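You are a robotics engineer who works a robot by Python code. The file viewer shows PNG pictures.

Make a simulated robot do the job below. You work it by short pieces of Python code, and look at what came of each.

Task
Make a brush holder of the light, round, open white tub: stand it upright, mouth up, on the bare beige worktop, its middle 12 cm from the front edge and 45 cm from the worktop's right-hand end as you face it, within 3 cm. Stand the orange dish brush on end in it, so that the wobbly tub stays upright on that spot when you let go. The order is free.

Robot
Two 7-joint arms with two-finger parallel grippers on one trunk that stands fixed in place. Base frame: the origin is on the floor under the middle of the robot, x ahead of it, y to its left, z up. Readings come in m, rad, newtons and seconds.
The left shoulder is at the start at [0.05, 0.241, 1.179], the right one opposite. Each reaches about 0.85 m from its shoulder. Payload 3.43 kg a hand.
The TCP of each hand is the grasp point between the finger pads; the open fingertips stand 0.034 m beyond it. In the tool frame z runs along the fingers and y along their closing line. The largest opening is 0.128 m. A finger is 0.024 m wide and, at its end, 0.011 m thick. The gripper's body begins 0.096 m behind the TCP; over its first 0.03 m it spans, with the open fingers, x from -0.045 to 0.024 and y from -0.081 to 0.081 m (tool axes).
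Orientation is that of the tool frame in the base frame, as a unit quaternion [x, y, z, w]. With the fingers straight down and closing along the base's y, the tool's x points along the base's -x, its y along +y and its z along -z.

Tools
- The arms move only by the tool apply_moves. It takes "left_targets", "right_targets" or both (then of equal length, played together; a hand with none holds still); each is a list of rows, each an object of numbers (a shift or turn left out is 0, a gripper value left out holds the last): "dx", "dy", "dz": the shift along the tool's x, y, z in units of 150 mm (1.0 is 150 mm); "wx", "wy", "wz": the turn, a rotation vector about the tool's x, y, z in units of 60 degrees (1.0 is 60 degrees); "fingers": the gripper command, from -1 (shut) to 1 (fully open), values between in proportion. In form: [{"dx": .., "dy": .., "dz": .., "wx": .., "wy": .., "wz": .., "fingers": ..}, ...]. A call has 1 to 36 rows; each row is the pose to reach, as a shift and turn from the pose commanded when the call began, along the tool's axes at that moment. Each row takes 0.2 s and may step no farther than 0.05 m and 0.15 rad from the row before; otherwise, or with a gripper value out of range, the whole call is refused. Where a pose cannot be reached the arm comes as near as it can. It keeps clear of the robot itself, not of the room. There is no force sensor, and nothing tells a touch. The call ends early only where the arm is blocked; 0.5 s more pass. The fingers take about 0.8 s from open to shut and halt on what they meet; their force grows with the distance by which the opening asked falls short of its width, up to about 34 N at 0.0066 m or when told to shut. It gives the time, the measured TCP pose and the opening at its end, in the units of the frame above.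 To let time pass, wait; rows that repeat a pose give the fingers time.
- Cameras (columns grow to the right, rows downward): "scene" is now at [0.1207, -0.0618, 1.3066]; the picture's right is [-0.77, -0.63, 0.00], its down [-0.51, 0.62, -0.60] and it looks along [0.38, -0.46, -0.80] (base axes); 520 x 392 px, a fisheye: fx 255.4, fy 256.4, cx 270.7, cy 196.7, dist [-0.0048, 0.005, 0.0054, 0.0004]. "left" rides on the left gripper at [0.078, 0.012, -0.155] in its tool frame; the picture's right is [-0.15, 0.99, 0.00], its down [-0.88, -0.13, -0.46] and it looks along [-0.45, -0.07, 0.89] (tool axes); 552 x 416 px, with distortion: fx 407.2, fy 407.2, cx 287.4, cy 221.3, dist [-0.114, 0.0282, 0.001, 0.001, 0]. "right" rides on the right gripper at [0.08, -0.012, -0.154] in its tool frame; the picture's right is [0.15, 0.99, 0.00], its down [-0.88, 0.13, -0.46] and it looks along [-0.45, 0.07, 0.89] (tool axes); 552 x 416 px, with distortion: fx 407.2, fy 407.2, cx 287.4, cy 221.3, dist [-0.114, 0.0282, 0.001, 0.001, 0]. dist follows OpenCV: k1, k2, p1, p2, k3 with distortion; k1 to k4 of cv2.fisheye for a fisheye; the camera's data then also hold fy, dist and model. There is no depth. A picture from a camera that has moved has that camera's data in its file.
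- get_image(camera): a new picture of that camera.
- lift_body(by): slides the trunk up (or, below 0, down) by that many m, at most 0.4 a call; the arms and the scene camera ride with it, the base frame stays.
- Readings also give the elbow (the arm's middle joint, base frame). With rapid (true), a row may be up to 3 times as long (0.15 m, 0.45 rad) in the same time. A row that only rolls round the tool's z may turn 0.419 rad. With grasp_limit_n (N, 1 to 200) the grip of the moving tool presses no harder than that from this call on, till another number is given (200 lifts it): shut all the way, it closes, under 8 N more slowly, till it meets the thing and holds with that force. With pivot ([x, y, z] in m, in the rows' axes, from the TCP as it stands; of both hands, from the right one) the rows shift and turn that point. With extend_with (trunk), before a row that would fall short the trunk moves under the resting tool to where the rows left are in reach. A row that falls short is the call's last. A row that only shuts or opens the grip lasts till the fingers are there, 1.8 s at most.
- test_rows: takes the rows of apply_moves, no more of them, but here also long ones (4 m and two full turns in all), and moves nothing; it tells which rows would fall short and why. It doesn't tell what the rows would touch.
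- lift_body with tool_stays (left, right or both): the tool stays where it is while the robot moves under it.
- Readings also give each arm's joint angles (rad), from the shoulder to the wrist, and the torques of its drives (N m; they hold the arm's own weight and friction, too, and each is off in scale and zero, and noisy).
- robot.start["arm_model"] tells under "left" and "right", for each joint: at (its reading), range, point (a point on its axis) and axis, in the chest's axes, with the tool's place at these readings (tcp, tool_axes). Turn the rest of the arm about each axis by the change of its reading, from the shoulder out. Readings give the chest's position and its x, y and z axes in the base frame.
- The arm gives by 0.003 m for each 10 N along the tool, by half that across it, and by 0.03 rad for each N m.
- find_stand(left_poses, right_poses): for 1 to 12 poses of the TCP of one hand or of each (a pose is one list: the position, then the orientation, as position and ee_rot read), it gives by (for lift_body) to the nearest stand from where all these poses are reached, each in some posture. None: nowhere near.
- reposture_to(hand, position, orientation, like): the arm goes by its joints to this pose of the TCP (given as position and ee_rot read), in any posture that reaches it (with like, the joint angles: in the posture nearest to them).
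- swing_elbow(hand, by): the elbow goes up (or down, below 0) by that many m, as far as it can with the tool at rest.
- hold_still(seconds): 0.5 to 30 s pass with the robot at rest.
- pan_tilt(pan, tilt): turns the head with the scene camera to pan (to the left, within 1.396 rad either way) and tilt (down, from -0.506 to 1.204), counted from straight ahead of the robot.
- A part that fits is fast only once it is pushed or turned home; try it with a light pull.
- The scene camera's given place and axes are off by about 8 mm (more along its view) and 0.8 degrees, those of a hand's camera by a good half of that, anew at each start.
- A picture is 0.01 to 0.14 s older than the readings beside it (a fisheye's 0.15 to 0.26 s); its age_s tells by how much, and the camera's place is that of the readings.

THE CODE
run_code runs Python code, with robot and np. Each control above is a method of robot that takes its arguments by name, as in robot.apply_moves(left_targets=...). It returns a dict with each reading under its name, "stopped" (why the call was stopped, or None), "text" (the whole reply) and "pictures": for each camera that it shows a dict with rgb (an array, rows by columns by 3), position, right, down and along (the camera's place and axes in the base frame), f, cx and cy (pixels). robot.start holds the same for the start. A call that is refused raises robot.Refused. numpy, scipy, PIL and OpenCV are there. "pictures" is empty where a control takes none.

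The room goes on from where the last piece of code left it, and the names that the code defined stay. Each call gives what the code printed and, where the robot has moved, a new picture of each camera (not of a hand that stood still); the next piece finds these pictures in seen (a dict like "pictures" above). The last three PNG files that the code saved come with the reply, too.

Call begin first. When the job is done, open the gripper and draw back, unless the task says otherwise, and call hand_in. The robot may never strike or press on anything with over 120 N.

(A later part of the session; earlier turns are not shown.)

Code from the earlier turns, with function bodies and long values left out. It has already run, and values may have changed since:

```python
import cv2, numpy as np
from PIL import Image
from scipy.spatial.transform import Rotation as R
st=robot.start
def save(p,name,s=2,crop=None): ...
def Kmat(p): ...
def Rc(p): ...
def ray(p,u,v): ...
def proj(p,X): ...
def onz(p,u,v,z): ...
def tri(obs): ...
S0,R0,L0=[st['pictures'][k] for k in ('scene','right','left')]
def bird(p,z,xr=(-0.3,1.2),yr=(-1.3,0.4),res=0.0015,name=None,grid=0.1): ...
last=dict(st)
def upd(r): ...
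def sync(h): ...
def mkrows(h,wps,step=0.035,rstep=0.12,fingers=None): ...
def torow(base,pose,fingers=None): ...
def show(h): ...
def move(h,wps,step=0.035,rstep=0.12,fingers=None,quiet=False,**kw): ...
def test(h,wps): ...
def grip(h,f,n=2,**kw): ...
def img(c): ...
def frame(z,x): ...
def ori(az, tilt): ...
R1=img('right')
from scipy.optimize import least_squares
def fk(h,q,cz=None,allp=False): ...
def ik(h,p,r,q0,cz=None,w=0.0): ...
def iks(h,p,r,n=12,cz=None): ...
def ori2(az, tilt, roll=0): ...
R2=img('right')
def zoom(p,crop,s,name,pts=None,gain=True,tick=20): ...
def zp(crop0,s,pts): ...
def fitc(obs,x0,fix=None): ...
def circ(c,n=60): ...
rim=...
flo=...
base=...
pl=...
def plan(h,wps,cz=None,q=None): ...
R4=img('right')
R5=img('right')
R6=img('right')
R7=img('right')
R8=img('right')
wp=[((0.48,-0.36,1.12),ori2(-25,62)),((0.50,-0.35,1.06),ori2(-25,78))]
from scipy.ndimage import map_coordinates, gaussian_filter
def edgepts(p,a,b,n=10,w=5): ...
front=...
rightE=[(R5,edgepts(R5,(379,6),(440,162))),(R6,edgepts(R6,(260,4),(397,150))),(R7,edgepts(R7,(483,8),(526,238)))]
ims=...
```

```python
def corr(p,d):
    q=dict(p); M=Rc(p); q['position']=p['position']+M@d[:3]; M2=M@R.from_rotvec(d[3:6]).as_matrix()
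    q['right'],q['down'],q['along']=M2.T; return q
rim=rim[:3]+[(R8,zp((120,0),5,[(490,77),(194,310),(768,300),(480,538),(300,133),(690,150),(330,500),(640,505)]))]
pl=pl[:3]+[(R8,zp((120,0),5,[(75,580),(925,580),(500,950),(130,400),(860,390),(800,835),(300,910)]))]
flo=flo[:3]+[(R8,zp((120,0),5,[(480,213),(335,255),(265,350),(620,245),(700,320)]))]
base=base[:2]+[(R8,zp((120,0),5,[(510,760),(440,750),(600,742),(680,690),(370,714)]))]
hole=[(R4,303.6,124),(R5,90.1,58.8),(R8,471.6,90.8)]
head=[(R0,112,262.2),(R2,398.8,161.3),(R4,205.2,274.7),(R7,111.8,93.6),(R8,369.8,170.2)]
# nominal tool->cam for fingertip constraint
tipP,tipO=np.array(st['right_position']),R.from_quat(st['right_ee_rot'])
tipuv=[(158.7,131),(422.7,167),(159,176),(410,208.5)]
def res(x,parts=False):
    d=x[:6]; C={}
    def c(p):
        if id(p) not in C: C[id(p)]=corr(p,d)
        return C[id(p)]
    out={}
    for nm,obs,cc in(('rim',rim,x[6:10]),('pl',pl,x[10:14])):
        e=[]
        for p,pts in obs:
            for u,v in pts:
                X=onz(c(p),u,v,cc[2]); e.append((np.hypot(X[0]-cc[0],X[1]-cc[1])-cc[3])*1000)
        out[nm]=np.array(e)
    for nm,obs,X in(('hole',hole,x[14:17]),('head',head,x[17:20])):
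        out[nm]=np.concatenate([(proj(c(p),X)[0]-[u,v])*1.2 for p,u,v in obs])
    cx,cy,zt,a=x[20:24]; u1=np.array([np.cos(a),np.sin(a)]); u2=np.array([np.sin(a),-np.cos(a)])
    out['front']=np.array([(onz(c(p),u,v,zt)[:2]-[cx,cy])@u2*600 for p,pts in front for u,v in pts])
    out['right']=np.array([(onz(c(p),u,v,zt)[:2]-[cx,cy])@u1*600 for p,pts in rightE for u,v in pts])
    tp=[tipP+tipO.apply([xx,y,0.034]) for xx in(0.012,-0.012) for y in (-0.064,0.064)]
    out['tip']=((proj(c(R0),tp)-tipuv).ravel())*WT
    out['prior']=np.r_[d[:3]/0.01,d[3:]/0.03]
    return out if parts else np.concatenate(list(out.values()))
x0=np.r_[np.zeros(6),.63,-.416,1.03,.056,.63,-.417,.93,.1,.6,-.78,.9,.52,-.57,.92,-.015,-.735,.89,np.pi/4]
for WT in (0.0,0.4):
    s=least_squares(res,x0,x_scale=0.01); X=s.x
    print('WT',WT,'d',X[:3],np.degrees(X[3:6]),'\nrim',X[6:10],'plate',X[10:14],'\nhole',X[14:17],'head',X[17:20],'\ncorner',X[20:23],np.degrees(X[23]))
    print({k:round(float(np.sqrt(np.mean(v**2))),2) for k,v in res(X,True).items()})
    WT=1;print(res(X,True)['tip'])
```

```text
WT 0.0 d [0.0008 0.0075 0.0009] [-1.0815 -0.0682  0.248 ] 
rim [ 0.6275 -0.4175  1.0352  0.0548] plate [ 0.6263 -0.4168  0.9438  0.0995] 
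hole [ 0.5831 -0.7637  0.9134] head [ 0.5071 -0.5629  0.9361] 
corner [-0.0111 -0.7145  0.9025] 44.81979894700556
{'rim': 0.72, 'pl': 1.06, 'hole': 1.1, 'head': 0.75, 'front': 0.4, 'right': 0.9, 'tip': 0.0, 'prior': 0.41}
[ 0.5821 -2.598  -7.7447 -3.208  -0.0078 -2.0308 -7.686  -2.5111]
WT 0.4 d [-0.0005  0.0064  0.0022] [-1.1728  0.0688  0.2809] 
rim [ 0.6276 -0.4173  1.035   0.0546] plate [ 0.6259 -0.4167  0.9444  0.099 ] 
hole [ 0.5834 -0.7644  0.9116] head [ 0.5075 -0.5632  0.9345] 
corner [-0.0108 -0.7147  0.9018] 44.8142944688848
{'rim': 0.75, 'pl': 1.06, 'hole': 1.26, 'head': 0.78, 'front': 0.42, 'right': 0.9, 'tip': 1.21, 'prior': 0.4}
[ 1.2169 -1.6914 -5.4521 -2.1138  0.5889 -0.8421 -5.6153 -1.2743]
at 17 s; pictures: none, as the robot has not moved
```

```python
DR=X[:6].copy(); cR=lambda p:corr(p,DR)
c_rim=X[6:10].copy(); ZT=X[22]; corner=X[20:22].copy(); a=X[23]
U1=np.array([np.cos(a),np.sin(a)]);U2=np.array([np.sin(a),-np.cos(a)])
TGT=corner+0.45*U1+0.12*U2; print('target',TGT)
print('floor',*fitc([(cR(p),q) for p,q in flo],[.627,-.417,1.0,.05]))
print('base',*fitc([(cR(p),q) for p,q in base],[.627,-.417,.94,.045]))
print('base',*fitc([(cR(p),q) for p,q in base],[.627,-.417,.94,.045],fix={0:c_rim[0],1:c_rim[1]}))
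```

```text
target [ 0.393  -0.4827]
floor [ 0.6282 -0.4165  1.0005  0.0493] [ 0.  -0.4  0.2  0.8 -1.  -0.6  1.4  0.7 -0.   0.6 -0.2 -0.1 -1.   0.3
 -0.4 -0.3 -0.2  0.9 -0.6 -0.  -0. ]
base [ 0.629  -0.418   0.9338  0.0509] [-0.1  0.9 -0.   0.5  0.  -0.9 -0.9 -1.3 -0.5  0.5  0.3  0.4  1.  -0.1]
base [ 0.6276 -0.4173  0.9354  0.0501] [-0.2  0.6  0.1  0.1  0.4 -0.9 -0.5 -1.5 -0.8  0.5  0.3  0.6  1.4 -0.1]
at 17 s; pictures: none, as the robot has not moved
```

```python
wp=[((0.55,-0.41,1.16),ori2(0,42)),((0.635,-0.42,1.095),ori2(0,38))]
plan('right',wp);test('right',wp)
r=move('right',wp); R9=cR(img('right'));zoom(R9,(130,40,440,330),4,'r9.png')
```

```text
[ 0.14  2.1   0.23  2.12 -1.57  1.12  1.01] e0.000 m0.39 elb [ 0.05 -0.51  1.34] wr [ 0.31 -0.36  1.36]
[-0.04  2.08  0.29  1.97 -1.51  0.99  0.79] e0.000 m0.48 elb [ 0.07 -0.51  1.33] wr [ 0.35 -0.38  1.35]
[-0.25  2.09  0.39  1.79 -1.39  0.89  0.5 ] e0.000 m0.47 elb [ 0.11 -0.51  1.33] wr [ 0.39 -0.41  1.34]
[-0.47  2.19  0.44  1.63 -1.31  0.78  0.44] e0.000 m0.37 elb [ 0.15 -0.49  1.34] wr [ 0.44 -0.41  1.31]
[-0.67  2.31  0.46  1.44 -1.15  0.7   0.31] e0.000 m0.25 elb [ 0.2  -0.46  1.34] wr [ 0.49 -0.42  1.28]
every row is in reach
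right pos [ 0.6355 -0.4196  1.0956] rot [ 0.945  0.001  0.326 -0.002] gap 0.128 
  q [-0.695, 2.276, 0.525, 1.436, -1.203, 0.738, 0.328] elbow [0.196, -0.4721, 1.327] chest 1.1787 
  tau [12.24, 6.92, 5.92, -3.58, -0.31, -0.65, 0.08]
at 19 s; pictures: scene, right, r9.png
```

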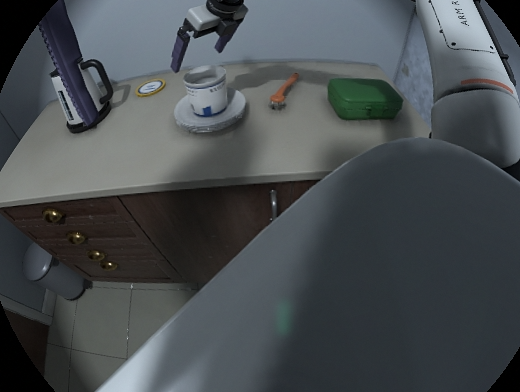

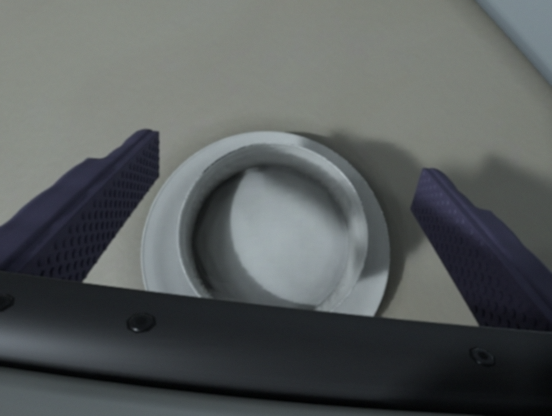

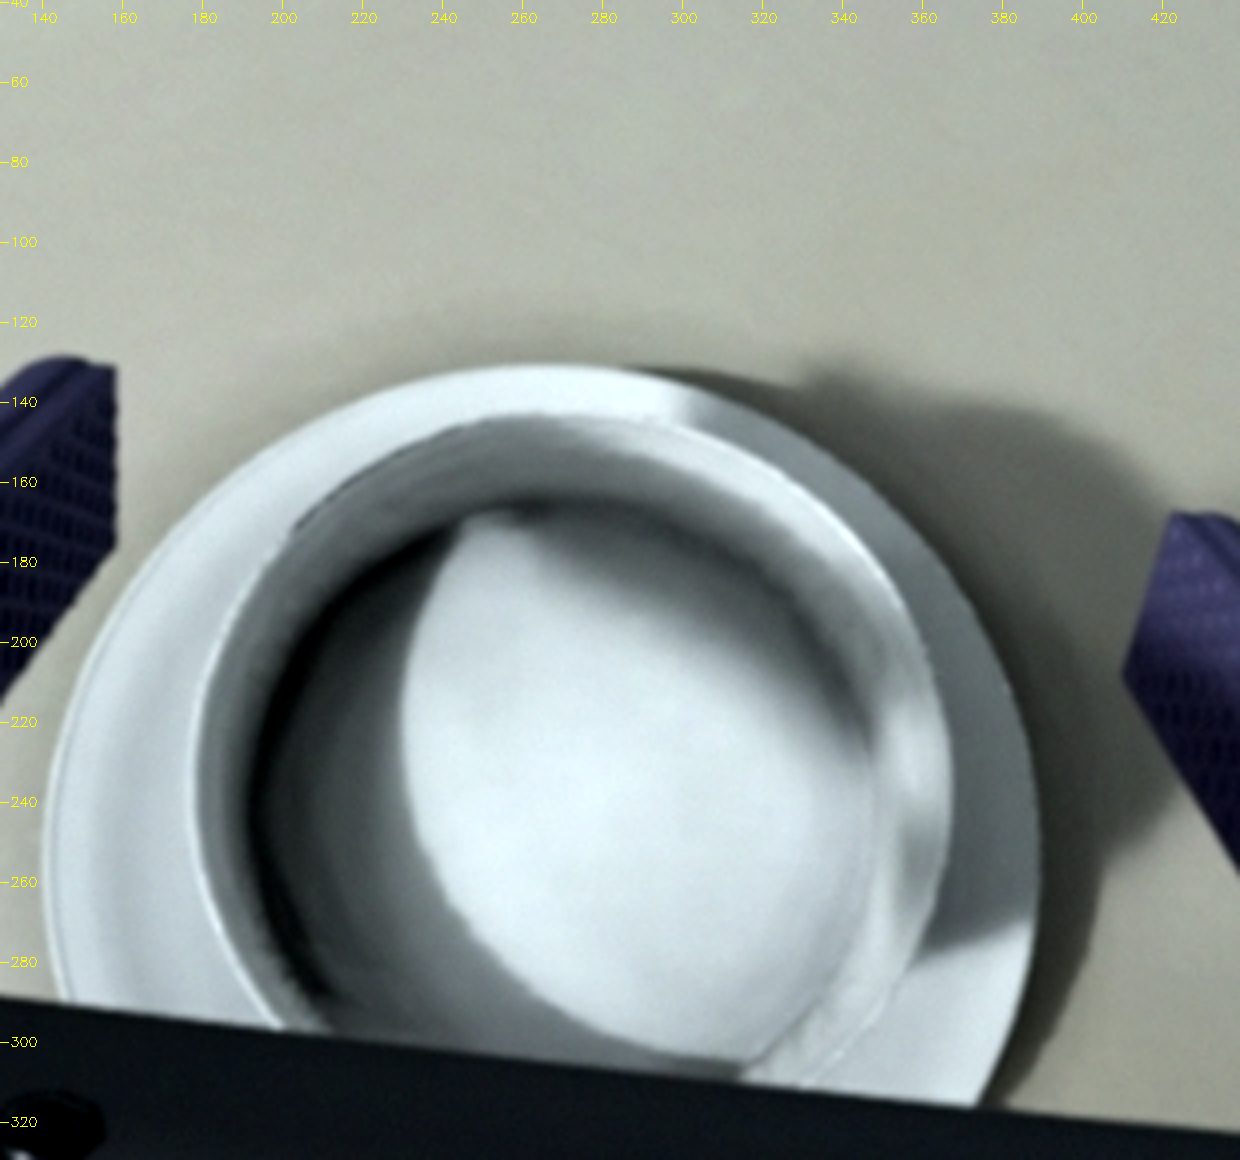

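```python
Og=ori2(0,50); G=np.array([c_rim[0],c_rim[1],0.997]); zt=Og.apply([0,0,1])
q=plan('right',[((0.58,-0.417,1.10),Og),(G-0.10*zt,Og),(G,Og),(G+[0,0,0.06],Og),((TGT[0],TGT[1],1.05),Og),((TGT[0],TGT[1],0.964),Og)])
r=move('right',[((0.58,-0.417,1.10),Og),(G-0.09*zt,Og)])
R10=cR(img('right'));zoom(R10,(100,40,470,330),3,'r10.png',pts=proj(R10,circ(c_rim,30)))
```

```text
[-0.46  1.95  0.46  1.86 -1.78  0.7   0.71] e0.000 m0.62 elb [ 0.12 -0.53  1.28] wr [ 0.4  -0.42  1.25]
[-0.42  1.79  0.41  1.98 -1.96  0.74  0.77] e0.000 m0.53 elb [ 0.1  -0.54  1.24] wr [ 0.37 -0.42  1.21]
[-0.67  1.95  0.47  1.85 -2.02  0.56  0.9 ] e0.000 m0.48 elb [ 0.14 -0.53  1.26] wr [ 0.41 -0.42  1.18]
[-0.89  2.08  0.54  1.69 -2.07  0.43  1.  ] e0.000 m0.27 elb [ 0.19 -0.51  1.27] wr [ 0.45 -0.42  1.15]
[-0.75  2.07  0.56  1.69 -1.82  0.54  0.77] e0.000 m0.40 elb [ 0.17 -0.51  1.28] wr [ 0.45 -0.42  1.21]
[-0.6   1.87  0.52  1.85 -1.9   0.65  0.73] e0.000 m0.55 elb [ 0.12 -0.53  1.25] wr [ 0.4  -0.43  1.21]
[-0.51  1.59  0.59  1.99 -1.96  0.86  0.59] e0.000 m0.52 elb [ 0.07 -0.55  1.19] wr [ 0.35 -0.44  1.21]
[-0.53  1.33  0.77  2.11 -1.98  1.05  0.43] e0.000 m0.40 elb [ 0.03 -0.55  1.12] wr [ 0.31 -0.46  1.2 ]
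[-0.58  1.13  0.94  2.21 -1.94  1.19  0.28] e0.000 m0.31 elb [-0.01 -0.53  1.07] wr [ 0.26 -0.47  1.2 ]
[-0.63  0.95  1.11  2.28 -1.88  1.29  0.14] e0.000 m0.24 elb [-0.04 -0.5   1.04] wr [ 0.21 -0.48  1.2 ]
[-0.66  0.87  1.    2.28 -1.96  1.18  0.09] e0.000 m0.23 elb [-0.06 -0.49  1.02] wr [ 0.21 -0.48  1.16]
[-0.68  0.8   0.9   2.26 -2.04  1.08  0.04] e0.000 m0.26 elb [-0.07 -0.47  1.01] wr [ 0.21 -0.48  1.12]
right pos [ 0.5592 -0.4181  1.0552] rot [ 0.906  0.001  0.423 -0.002] gap 0.128 
  q [-0.339, 1.967, 0.187, 1.957, -1.946, 0.559, 0.888] elbow [0.1074, -0.529, 1.2867] chest 1.1783 
  tau [7.88, 9.56, 7.09, -2.36, -0.33, -0.55, -0.03]
at 20 s; pictures: scene, right, r10.png
```

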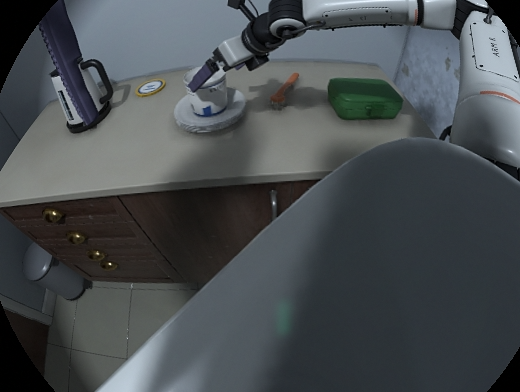

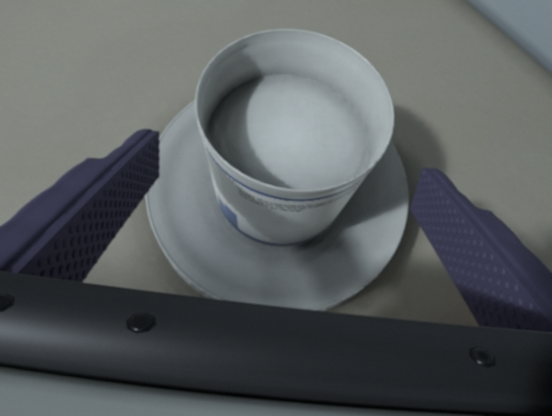

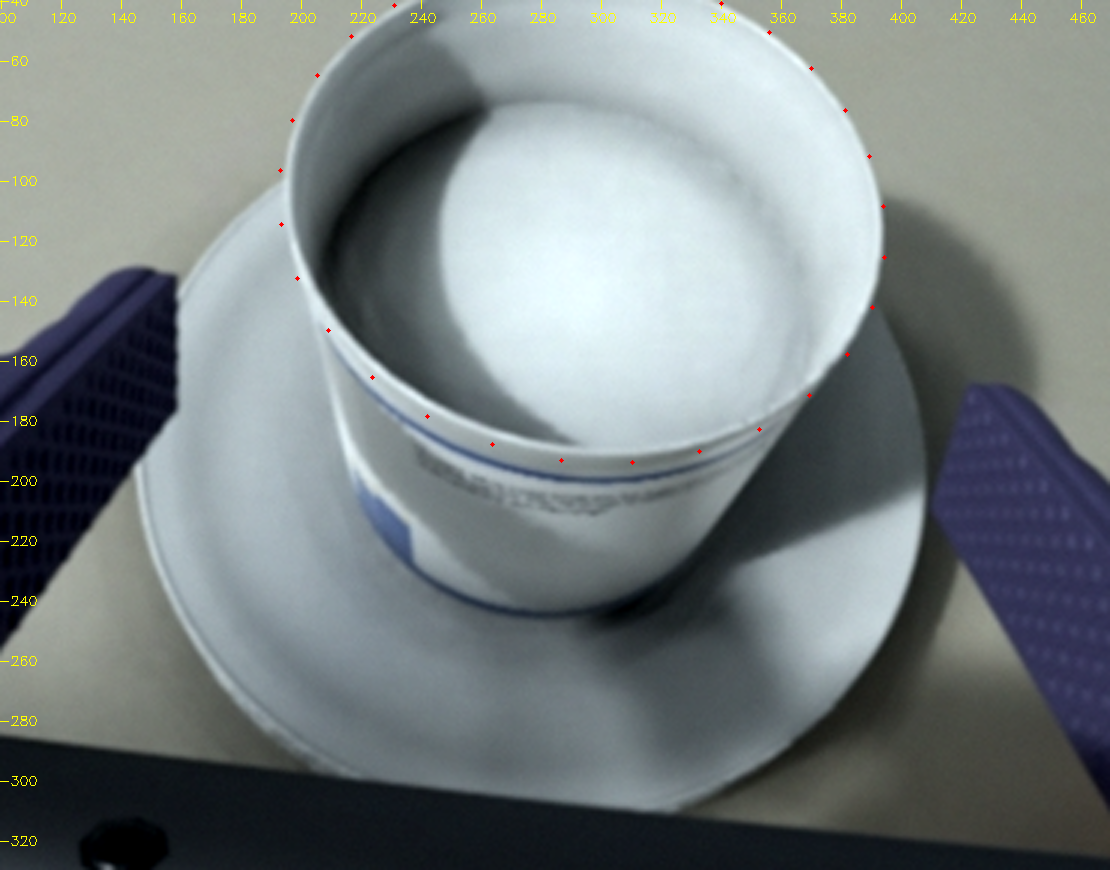

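```python
G=np.array([0.628,-0.418,0.997])
r=move('right',[(G,Og)],step=0.015)
R11=cR(img('right'));zoom(R11,(60,60,500,330),3,'r11.png',pts=proj(R11,circ(c_rim,30)))
zoom(img('scene'),(150,20,310,150),6,'s.png')
```

```text
right pos [ 0.6289 -0.4185  0.9966] rot [ 0.907  0.     0.421 -0.001] gap 0.128 
  q [-0.817, 2.15, 0.412, 1.684, -2.063, 0.36, 1.077] elbow [0.1885, -0.4956, 1.2843] chest 1.1783 
  tau [11.21, 5.57, 6.69, -2.68, -0.4, -0.36, 0.07]
at 22 s; pictures: scene, right, r11.png, s.png
```

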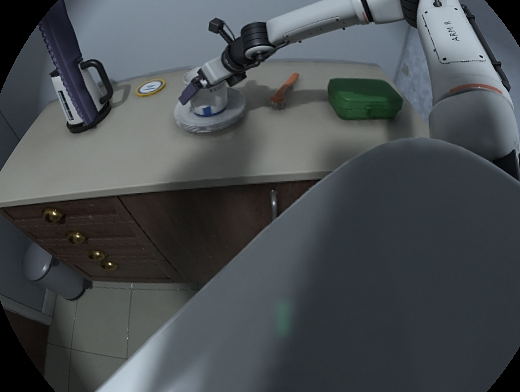

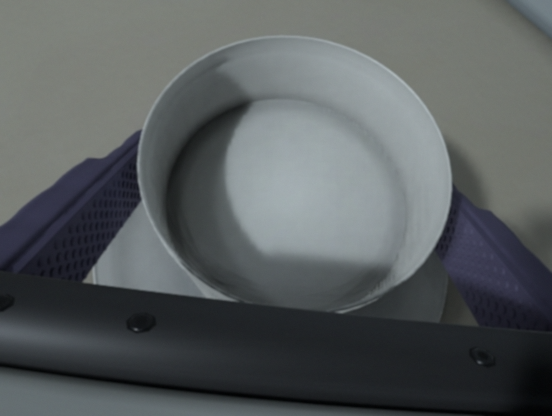

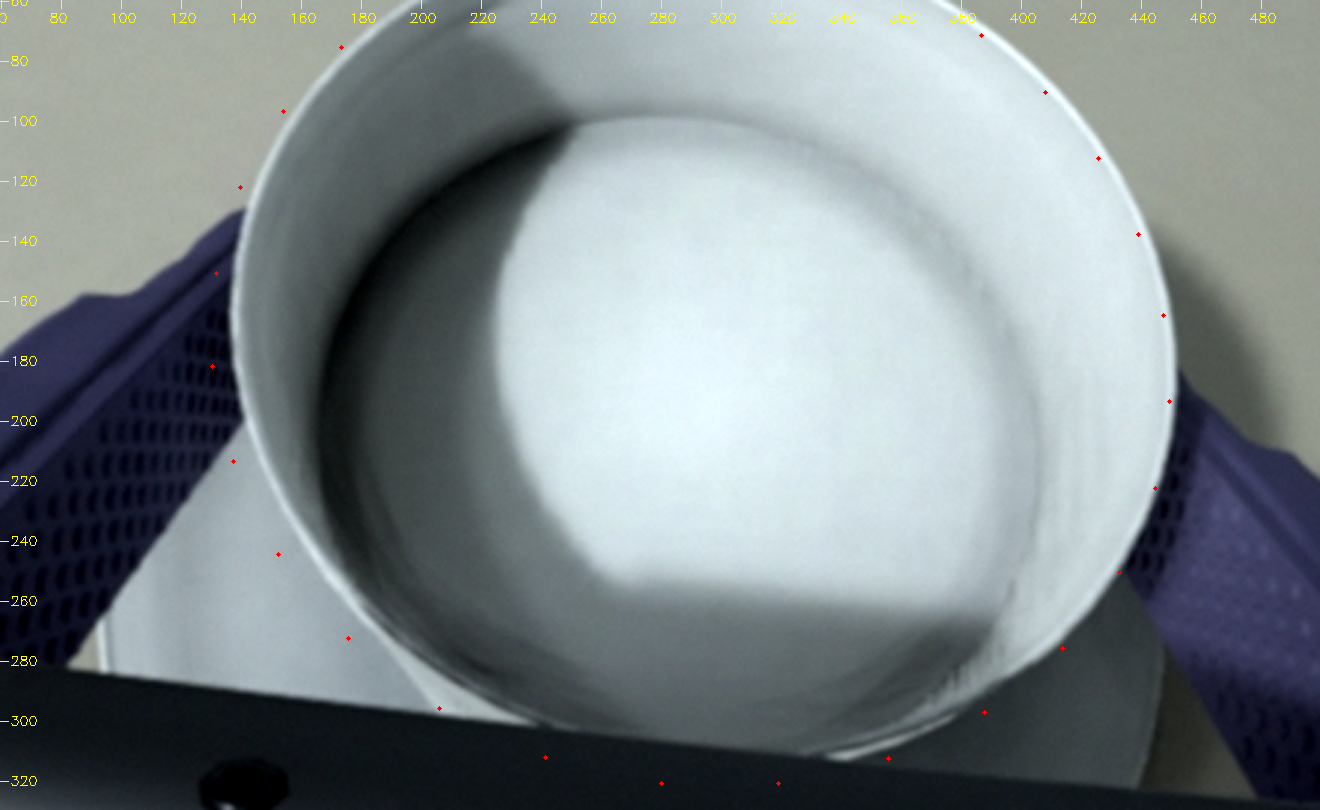

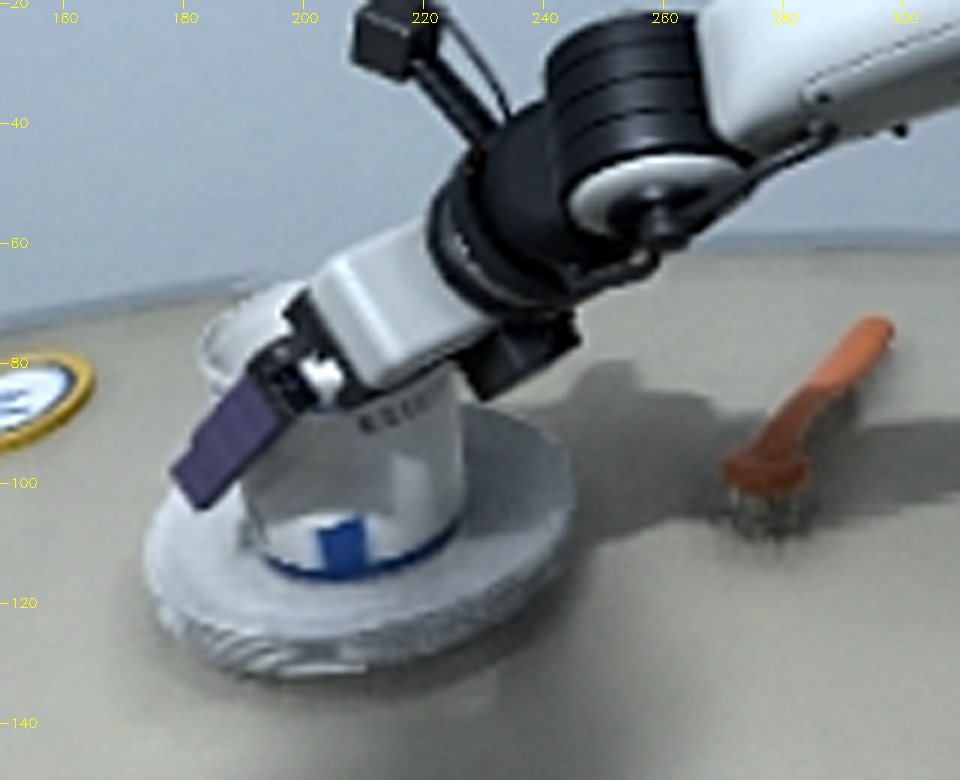

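```python
def tau(h,n=6):
    return np.mean([upd(robot.hold_still(seconds=0.5))[h+'_joint torques'] for i in range(n)],0)
G=np.array([0.628,-0.4185,0.997])
move('right',[(G+[0,0,0.06],Og)],step=0.012,quiet=True); t0=tau('right')
move('right',[(G,Og)],step=0.012,quiet=True)
grip('right',-1,n=6,grasp_limit_n=10)
R12=cR(img('right'))
move('right',[(G+[0,0,0.06],Og)],step=0.012); t1=tau('right')
print(t0,t1,t1-t0)
def jac(h,pt):
    q=np.array(last[h+'_joint angles']);P,O=fk(h,q);l=O.T@(pt-P);J=[]
    for i in range(7):
        d=q.copy();d[i]+=1e-4;P2,O2=fk(h,d);J.append((P2+O2@l-pt)/1e-4)
    return np.array(J)
print('per kg',jac('right',G+[0,0,0.05])[:,2]*9.81)
zoom(img('scene'),(150,0,310,150),6,'s.png')
```

```text
gap 0.1068 None
right pos [ 0.6272 -0.4202  1.0583] rot [ 0.907  0.001  0.42  -0.001] gap 0.1068 
  q [-0.606, 2.238, 0.276, 1.681, -1.693, 0.353, 0.817] elbow [0.176, -0.4827, 1.3278] chest 1.1789 
  tau [11.52, 6.73, 6.12, -3.47, -0.2, -0.51, 0.02]
[11.025   7.1917  6.325  -3.27   -0.3017 -0.5283  0.0267] [11.2067  7.3067  6.21   -3.55   -0.2917 -0.5733  0.0233] [ 0.1817  0.115  -0.115  -0.28    0.01   -0.045  -0.0033]
per kg [ 5.667   1.4271  3.838  -2.5068 -0.4386 -1.2237  0.0079]
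at 36 s; pictures: scene, right, s.png
```

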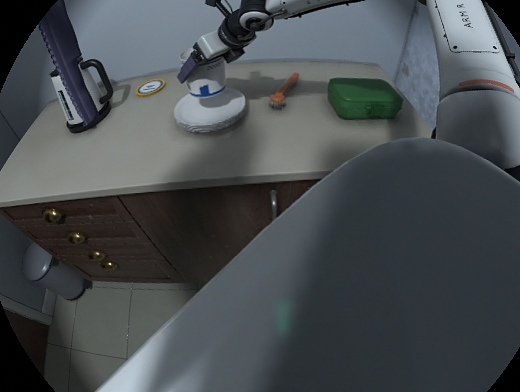

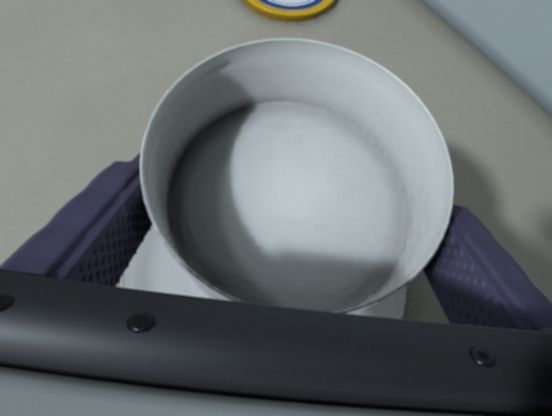

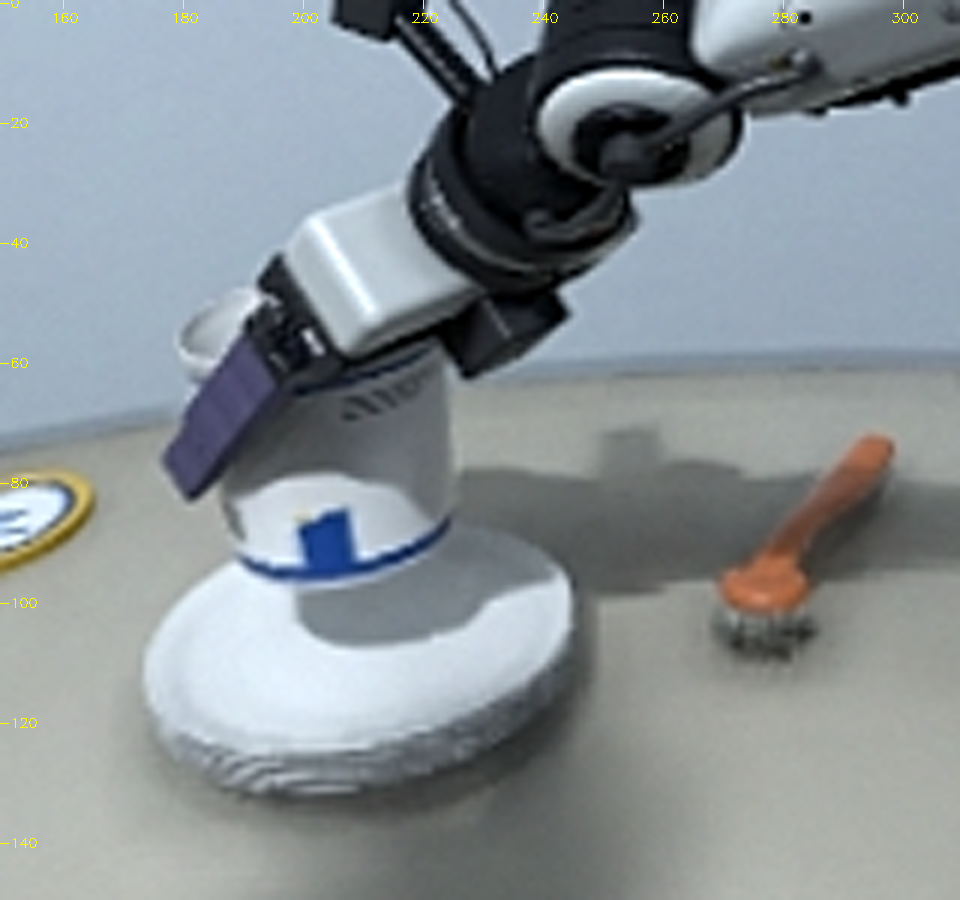

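```python
r=upd(robot.pan_tilt(pan=-0.8,tilt=0.2)); S2=img('scene'); save(S2,'s.png',2)
cam=np.array([-0.68,0.74,0]); d=np.cos(np.radians(35))*np.array([0,0,-1])+np.sin(np.radians(35))*cam
ax=np.cross([0,0,-1],d);ax/=np.linalg.norm(ax); Ot=R.from_rotvec(ax*np.radians(35))*Og
wp=[((0.52,-0.42,1.15),Og),((0.42,-0.38,1.3),Ot)]
plan('right',wp);test('right',wp)
```

```text
[-0.4   2.17  0.19  1.81 -1.69  0.44  0.79] e0.000 m0.39 elb [ 0.14 -0.49  1.34] wr [ 0.41 -0.42  1.24]
[-0.15  2.12  0.09  1.92 -1.62  0.55  0.71] e0.000 m0.45 elb [ 0.09 -0.51  1.34] wr [ 0.38 -0.42  1.27]
[ 0.1   2.09 -0.03  2.01 -1.53  0.65  0.63] e0.000 m0.47 elb [ 0.05 -0.51  1.33] wr [ 0.34 -0.42  1.3 ]
[ 0.17  2.06  0.08  1.93 -1.24  0.88  0.47] e0.000 m0.51 elb [ 0.04 -0.51  1.33] wr [ 0.33 -0.43  1.36]
[ 0.18  2.08  0.18  1.82 -1.02  1.09  0.41] e0.000 m0.49 elb [ 0.04 -0.51  1.33] wr [ 0.32 -0.44  1.41]
[ 0.16  2.12  0.27  1.69 -0.83  1.27  0.4 ] e0.000 m0.44 elb [ 0.04 -0.5   1.35] wr [ 0.32 -0.45  1.45]
[ 0.13  2.18  0.33  1.54 -0.66  1.44  0.41] e0.000 m0.39 elb [ 0.05 -0.49  1.36] wr [ 0.31 -0.46  1.49]
every row is in reach
at 37 s; pictures: scene, s.png
```

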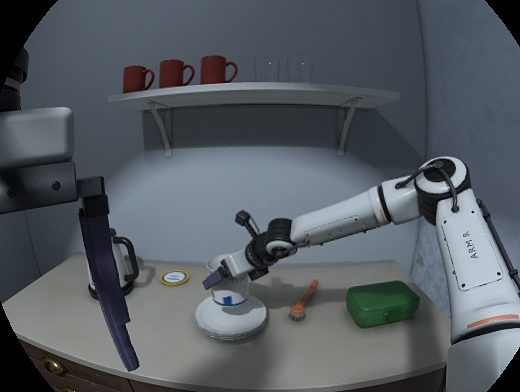

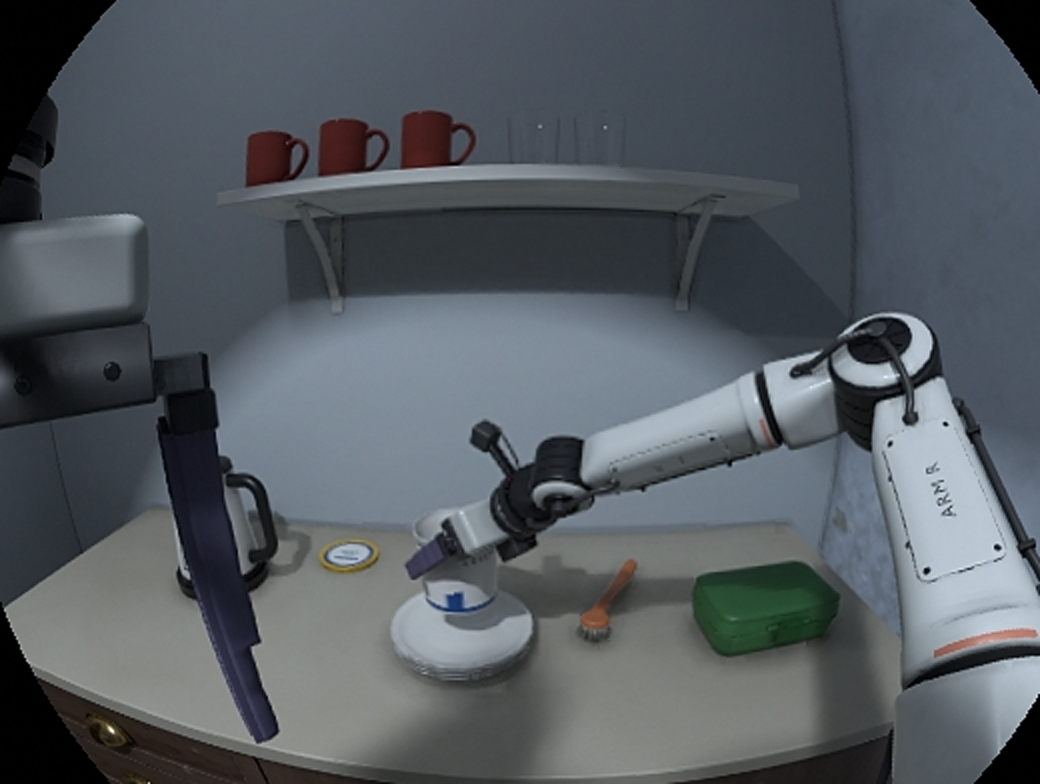

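```python
r=move('right',wp,step=0.03,rstep=0.08)
S3=img('scene'); u,v=proj(S3,last['right_position'])[0].astype(int); zoom(S3,(u-80,v-70,u+80,v+90),6,'s.png')
```

```text
right pos [ 0.419  -0.3797  1.3006] rot [ 0.951 -0.09   0.219 -0.201] gap 0.1068 
  q [0.134, 2.185, 0.321, 1.538, -0.648, 1.44, 0.398] elbow [0.0442, -0.4913, 1.3627] chest 1.1792 
  tau [4.93, 8.97, 5.67, -3.55, 0.2, -0.59, -0.01]
at 40 s; pictures: scene, right, s.png
```

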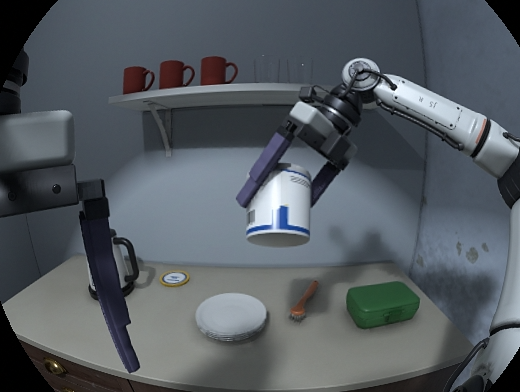

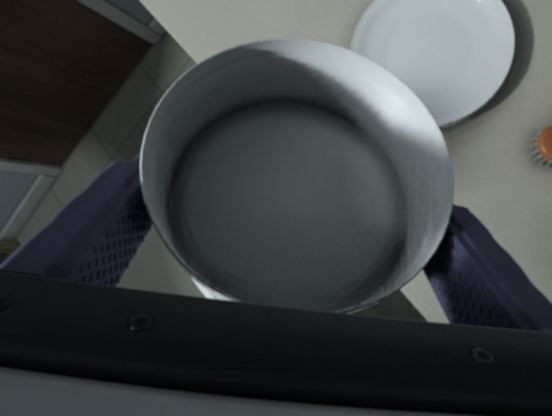

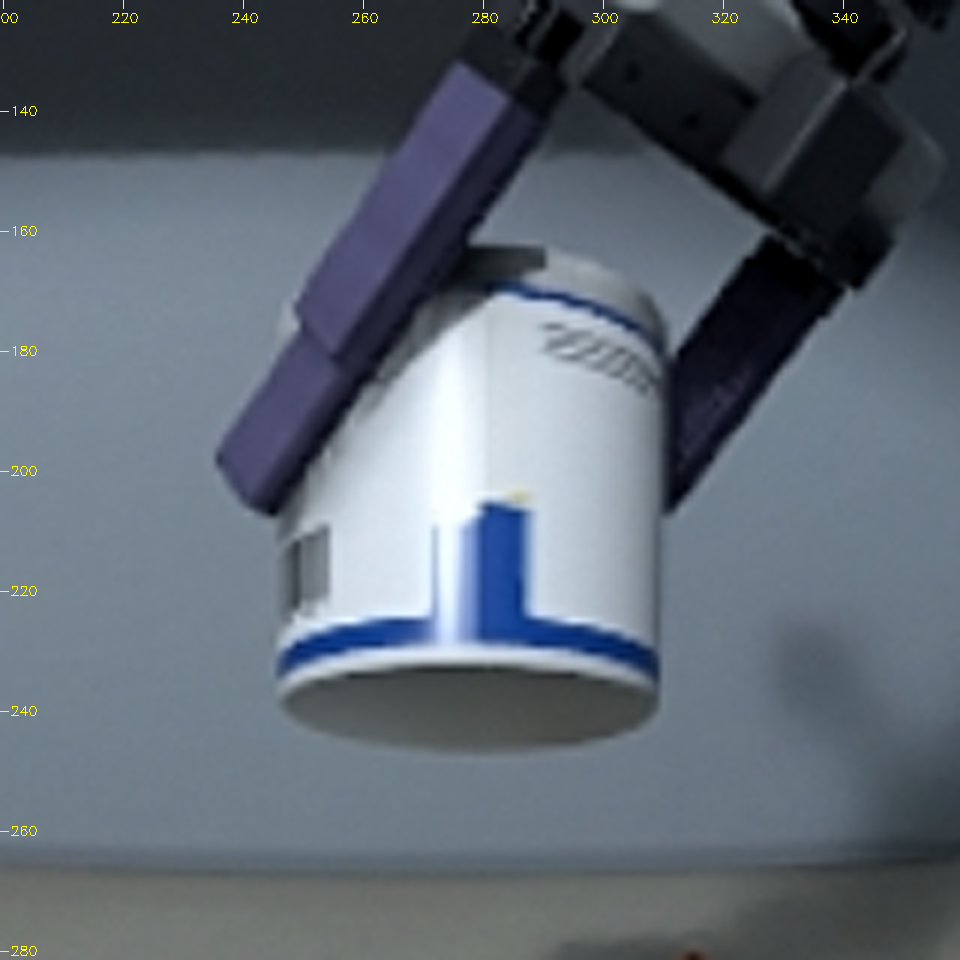

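```python
Ot2=R.from_rotvec(ax*np.radians(70))*Og
wp=[((0.42,-0.38,1.3),Ot2)]
plan('right',wp);test('right',wp)
r=move('right',wp,step=0.03,rstep=0.08)
S4=img('scene'); u,v=proj(S4,last['right_position'])[0].astype(int); zoom(S4,(u-80,v-70,u+80,v+90),6,'s.png')
```

```text
[ 0.01  2.2   0.35  1.39 -0.51  1.55  0.41] e0.000 m0.37 elb [ 0.07 -0.49  1.37] wr [ 0.34 -0.49  1.49]
[-0.12  2.21  0.38  1.25 -0.36  1.67  0.42] e0.000 m0.34 elb [ 0.09 -0.49  1.37] wr [ 0.37 -0.52  1.48]
[-0.25  2.21  0.4   1.11 -0.22  1.78  0.46] e0.000 m0.23 elb [ 0.12 -0.48  1.36] wr [ 0.39 -0.54  1.47]
every row is in reach
right pos [ 0.4181 -0.3791  1.3017] rot [ 0.907 -0.18  -0.005 -0.38 ] gap 0.1068 
  q [-0.243, 2.218, 0.391, 1.115, -0.218, 1.782, 0.463] elbow [0.1132, -0.4846, 1.3613] chest 1.1792 
  tau [8.21, 9.8, 5.3, -2.7, 0.64, -0.25, 0.02]
at 42 s; pictures: scene, right, s.png
```

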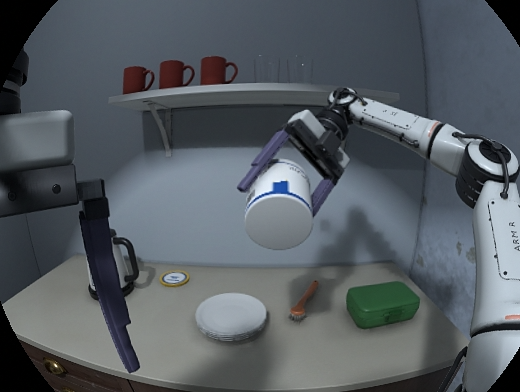

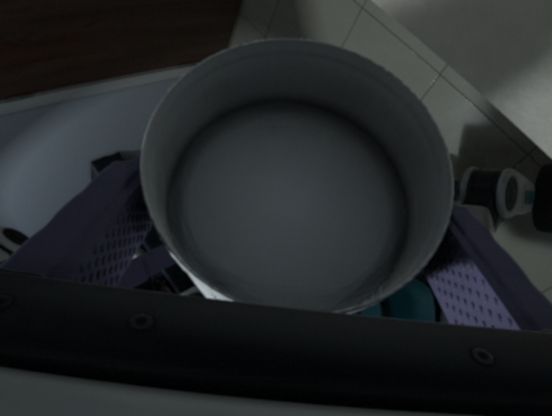

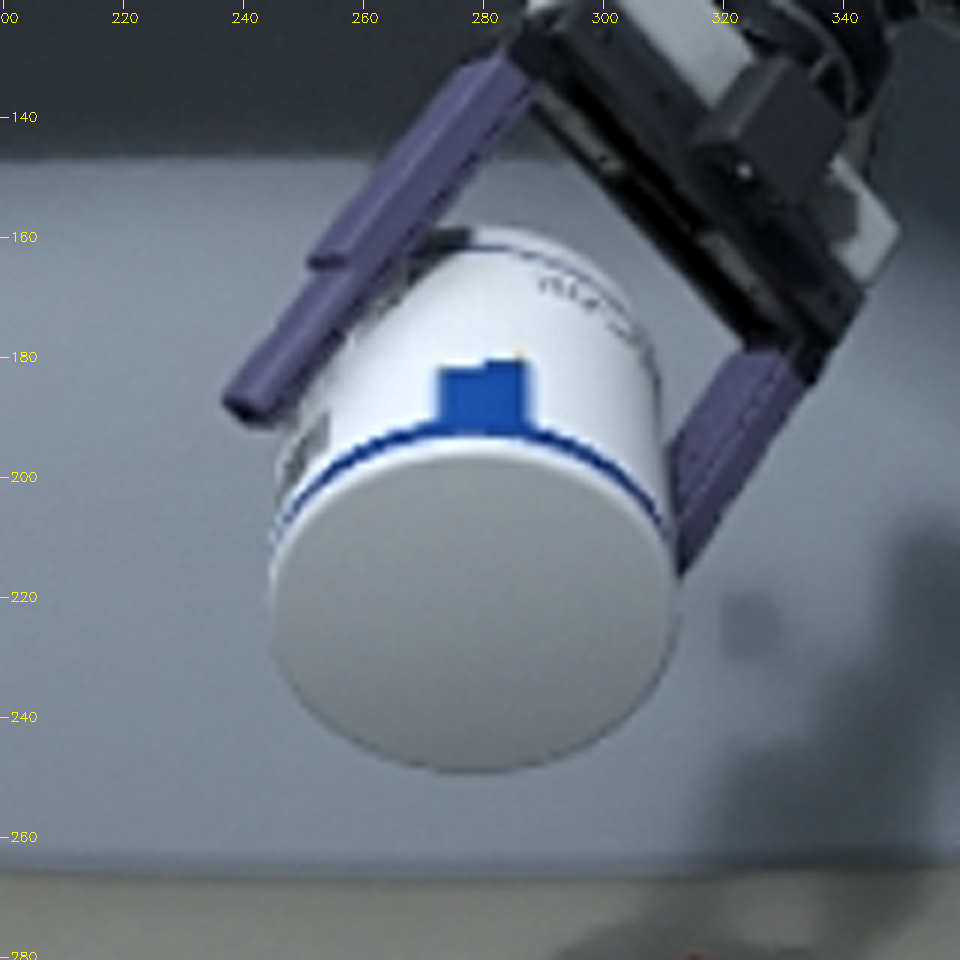

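```python
P4,O4=np.array(last['right_position']),R.from_quat(last['right_ee_rot'])
P3,O3=np.array([0.419,-0.3797,1.3006]),R.from_quat([0.951,-0.09,0.219,-0.201])
wp=[((0.42,-0.40,1.25),Og),((0.42,-0.46,1.10),Og),((TGT[0],TGT[1],1.03),Og)]
plan('right',wp);test('right',wp)
r=move('right',wp,step=0.03,rstep=0.08)
upd(robot.pan_tilt(pan=-0.9,tilt=0.6)); S5=img('scene')
def tubc(P,O,z,rr): # circle of the held tub, z = height it had on the plates
    return P+(O*Og.inv()).apply(circ([0.628,-0.4185,z,rr],24)-G)
ims=[]
for S,P,O in((S3,P3,O3),(S4,P4,O4),(S5,np.array(last['right_position']),R.from_quat(last['right_ee_rot']))):
    pts=np.vstack([tubc(P,O,1.035,0.0546),tubc(P,O,0.929,0.05),[P+O.apply([x,y,0.034]) for x in(0.012,-0.012) for y in (-0.0644,0.0644)]])
    u,v=proj(S,P)[0].astype(int); ims.append(zoom(S,(u-50,v-50,u+50,v+70),5,None,pts=proj(S,pts)))
Image.fromarray(np.hstack(ims)).save('s.png')
```

```text
[-0.09  2.18  0.36  1.3  -0.41  1.63  0.41] e0.000 m0.38 elb [ 0.08 -0.49  1.36] wr [ 0.36 -0.52  1.48]
[ 0.08  2.14  0.31  1.5  -0.6   1.48  0.4 ] e0.000 m0.42 elb [ 0.05 -0.5   1.35] wr [ 0.33 -0.49  1.47]
[ 0.26  2.1   0.23  1.7  -0.82  1.34  0.42] e0.000 m0.47 elb [ 0.03 -0.51  1.34] wr [ 0.3  -0.45  1.46]
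[ 0.45  2.05  0.12  1.92 -1.05  1.22  0.46] e0.000 m0.51 elb [ 0.   -0.51  1.32] wr [ 0.27 -0.43  1.44]
[ 0.65  2.05 -0.06  2.12 -1.3   1.08  0.52] e0.000 m0.39 elb [-0.02 -0.52  1.3 ] wr [ 0.24 -0.4   1.4 ]
[ 0.8   2.08 -0.37  2.2  -1.37  0.93  0.49] e0.000 m0.31 elb [-0.04 -0.52  1.29] wr [ 0.24 -0.42  1.35]
[ 0.85  2.12 -0.62  2.24 -1.45  0.76  0.45] e0.000 m0.27 elb [-0.05 -0.51  1.29] wr [ 0.24 -0.44  1.3 ]
[ 0.84  2.13 -0.83  2.25 -1.56  0.59  0.43] e0.000 m0.26 elb [-0.05 -0.51  1.29] wr [ 0.24 -0.46  1.25]
[ 0.85  2.16 -0.99  2.28 -1.64  0.46  0.43] e0.000 m0.24 elb [-0.06 -0.51  1.29] wr [ 0.23 -0.47  1.22]
[ 0.86  2.18 -1.14  2.28 -1.75  0.34  0.44] e0.000 m0.23 elb [-0.07 -0.51  1.29] wr [ 0.21 -0.48  1.18]
every row is in reach
right pos [ 0.3917 -0.4838  1.0294] rot [ 0.906  0.001  0.423 -0.002] gap 0.1068 
  q [0.922, 2.166, -1.182, 2.278, -1.737, 0.368, 0.407] elbow [-0.0709, -0.5074, 1.2794] chest 1.1792 
  tau [0.68, 5.99, 6.06, -1.77, -0.09, -0.87, -0.03]
at 49 s; pictures: scene, right, s.png
```

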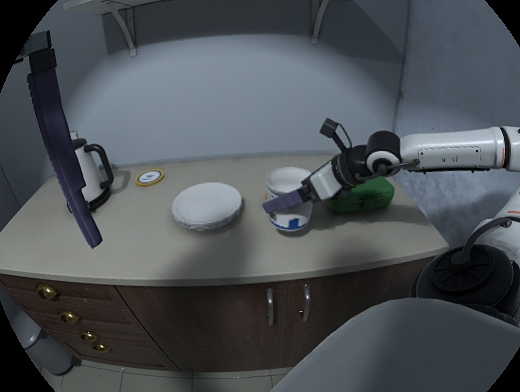

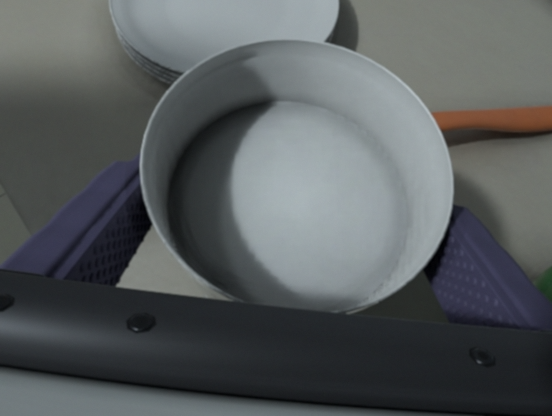

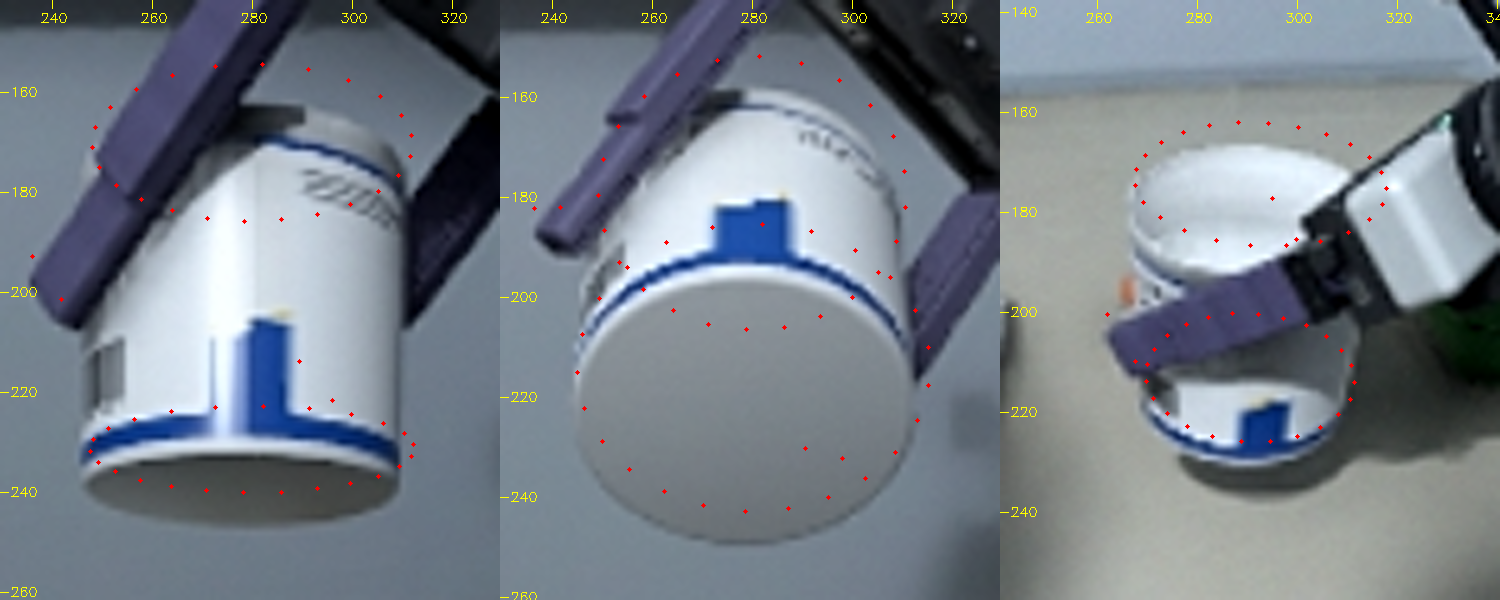

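```python
def rimtop(p):
    return edgepts(p,(270,40),(310,40),3,8)[:,1].mean()
move('right',[((TGT[0],TGT[1],0.982),Og)],step=0.012,quiet=True)
for z in (0.978,0.975,0.972,0.970,0.968):
    move('right',[((TGT[0],TGT[1],z),Og)],quiet=True); t=tau('right',2)
    print(z,last['right_position'],t,rimtop(img('right')))
    if z<0.977 and t[1]<tp[1]-2.0: break
    tp=t
S6=img('scene');zoom(S6,(230,160,350,280),8,'s.png')
print(jac('right',np.array(last['right_position']))[:,2])
```

```text
0.978 [0.3927, -0.4831, 0.9784] [ 1.175  5.995  6.36  -0.505 -0.22  -0.67  -0.005] 37.99999999999998
0.975 [0.3922, -0.4832, 0.9758] [ 1.385  5.92   6.305 -0.385 -0.24  -0.68   0.025] 37.866666666666646
0.972 [0.3918, -0.4832, 0.9723] [ 0.9   5.59  5.8  -0.31 -0.24 -0.54  0.01] 38.03333333333331
0.97 [0.3919, -0.4831, 0.9721] [-0.1    5.115  4.36   0.05  -0.07  -0.12  -0.02 ] 38.299999999999976
0.968 [0.392, -0.483, 0.972] [-0.825  4.235  3.24   0.415  0.06   0.235  0.015] 38.366666666666646
[ 0.342   0.1216  0.4001 -0.0092 -0.0358 -0.1422 -0.0001]
at 58 s; pictures: scene, right, s.png
```

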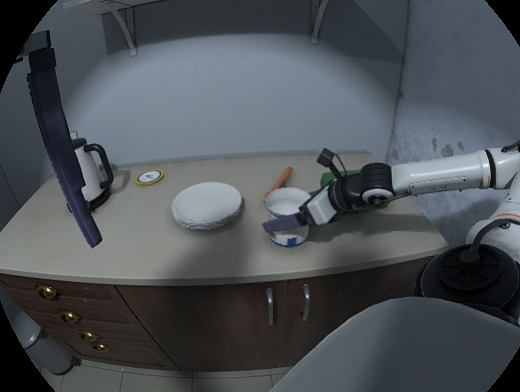

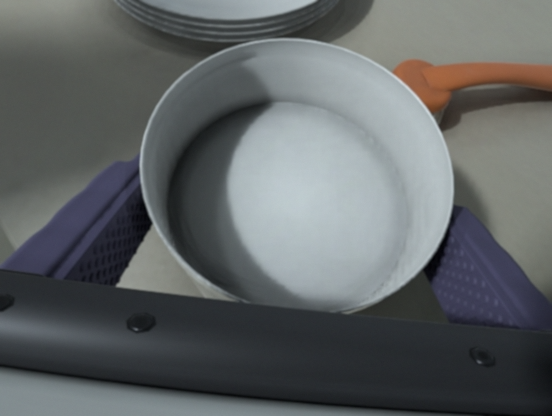

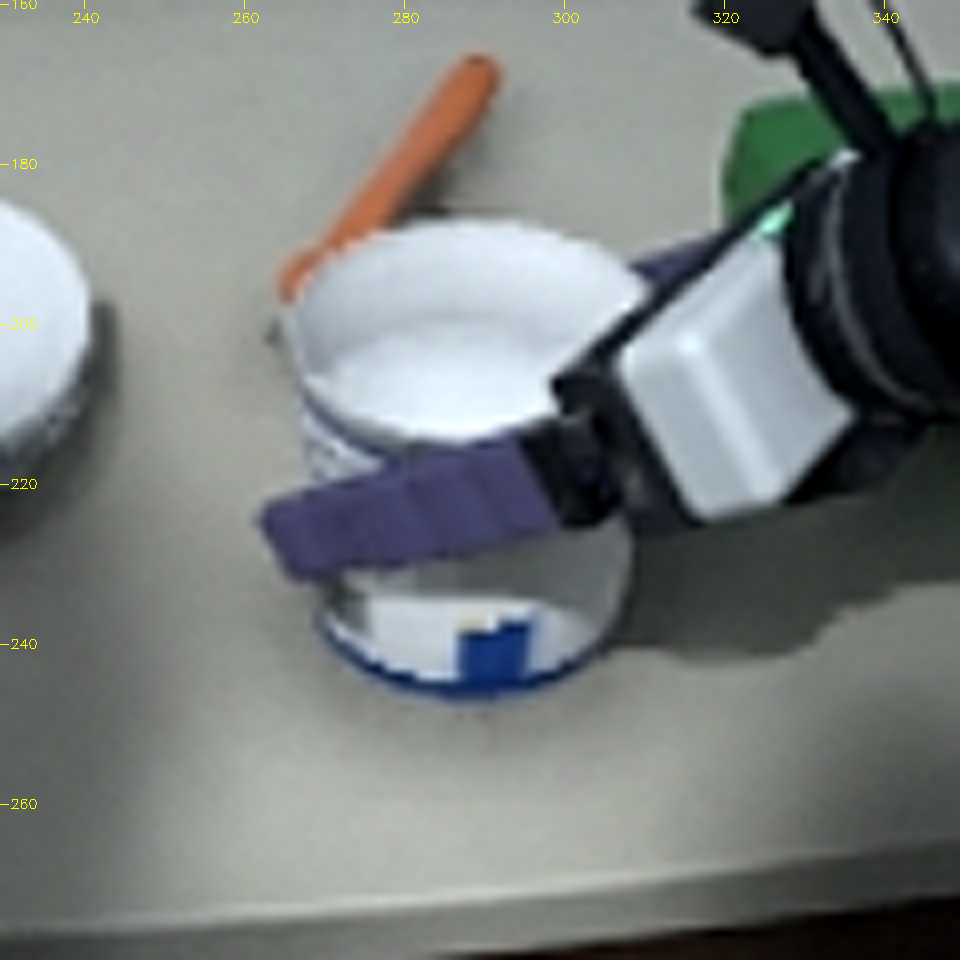

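```python
Pp=np.array([TGT[0],TGT[1],0.9715])
move('right',[(Pp,Og)],quiet=True)
grip('right',1,n=5)
wp=[(Pp+[-0.02,0,0.05],Og),(Pp+[-0.04,0,0.13],ori2(0,42))]
plan('right',wp)
move('right',wp,step=0.015)
R13=cR(img('right'));zoom(R13,(100,40,470,330),3,'r.png',pts=proj(R13,circ([TGT[0],TGT[1],1.010,0.0546],30)))
```

```text
gap 0.1278 None
[ 1.01  2.21 -1.29  2.32 -1.75  0.37  0.36] e0.000 m0.19 elb [-0.09 -0.5   1.27] wr [ 0.19 -0.48  1.17]
[ 1.08  2.24 -1.13  2.3  -1.45  0.6   0.19] e0.000 m0.21 elb [-0.1  -0.49  1.27] wr [ 0.19 -0.48  1.23]
[ 1.09  2.25 -0.95  2.25 -1.29  0.83  0.13] e0.000 m0.26 elb [-0.11 -0.49  1.27] wr [ 0.2  -0.48  1.28]
right pos [ 0.3523 -0.4829  1.1023] rot [ 0.933 -0.002  0.359  0.003] gap 0.1278 
  q [0.925, 2.335, -0.901, 2.257, -1.176, 0.691, 0.065] elbow [-0.1051, -0.4749, 1.3131] chest 1.1791 
  tau [-0.15, 6.11, 5.69, -2.39, -0.16, -0.77, 0.07]
at 62 s; pictures: scene, right, r.png
```

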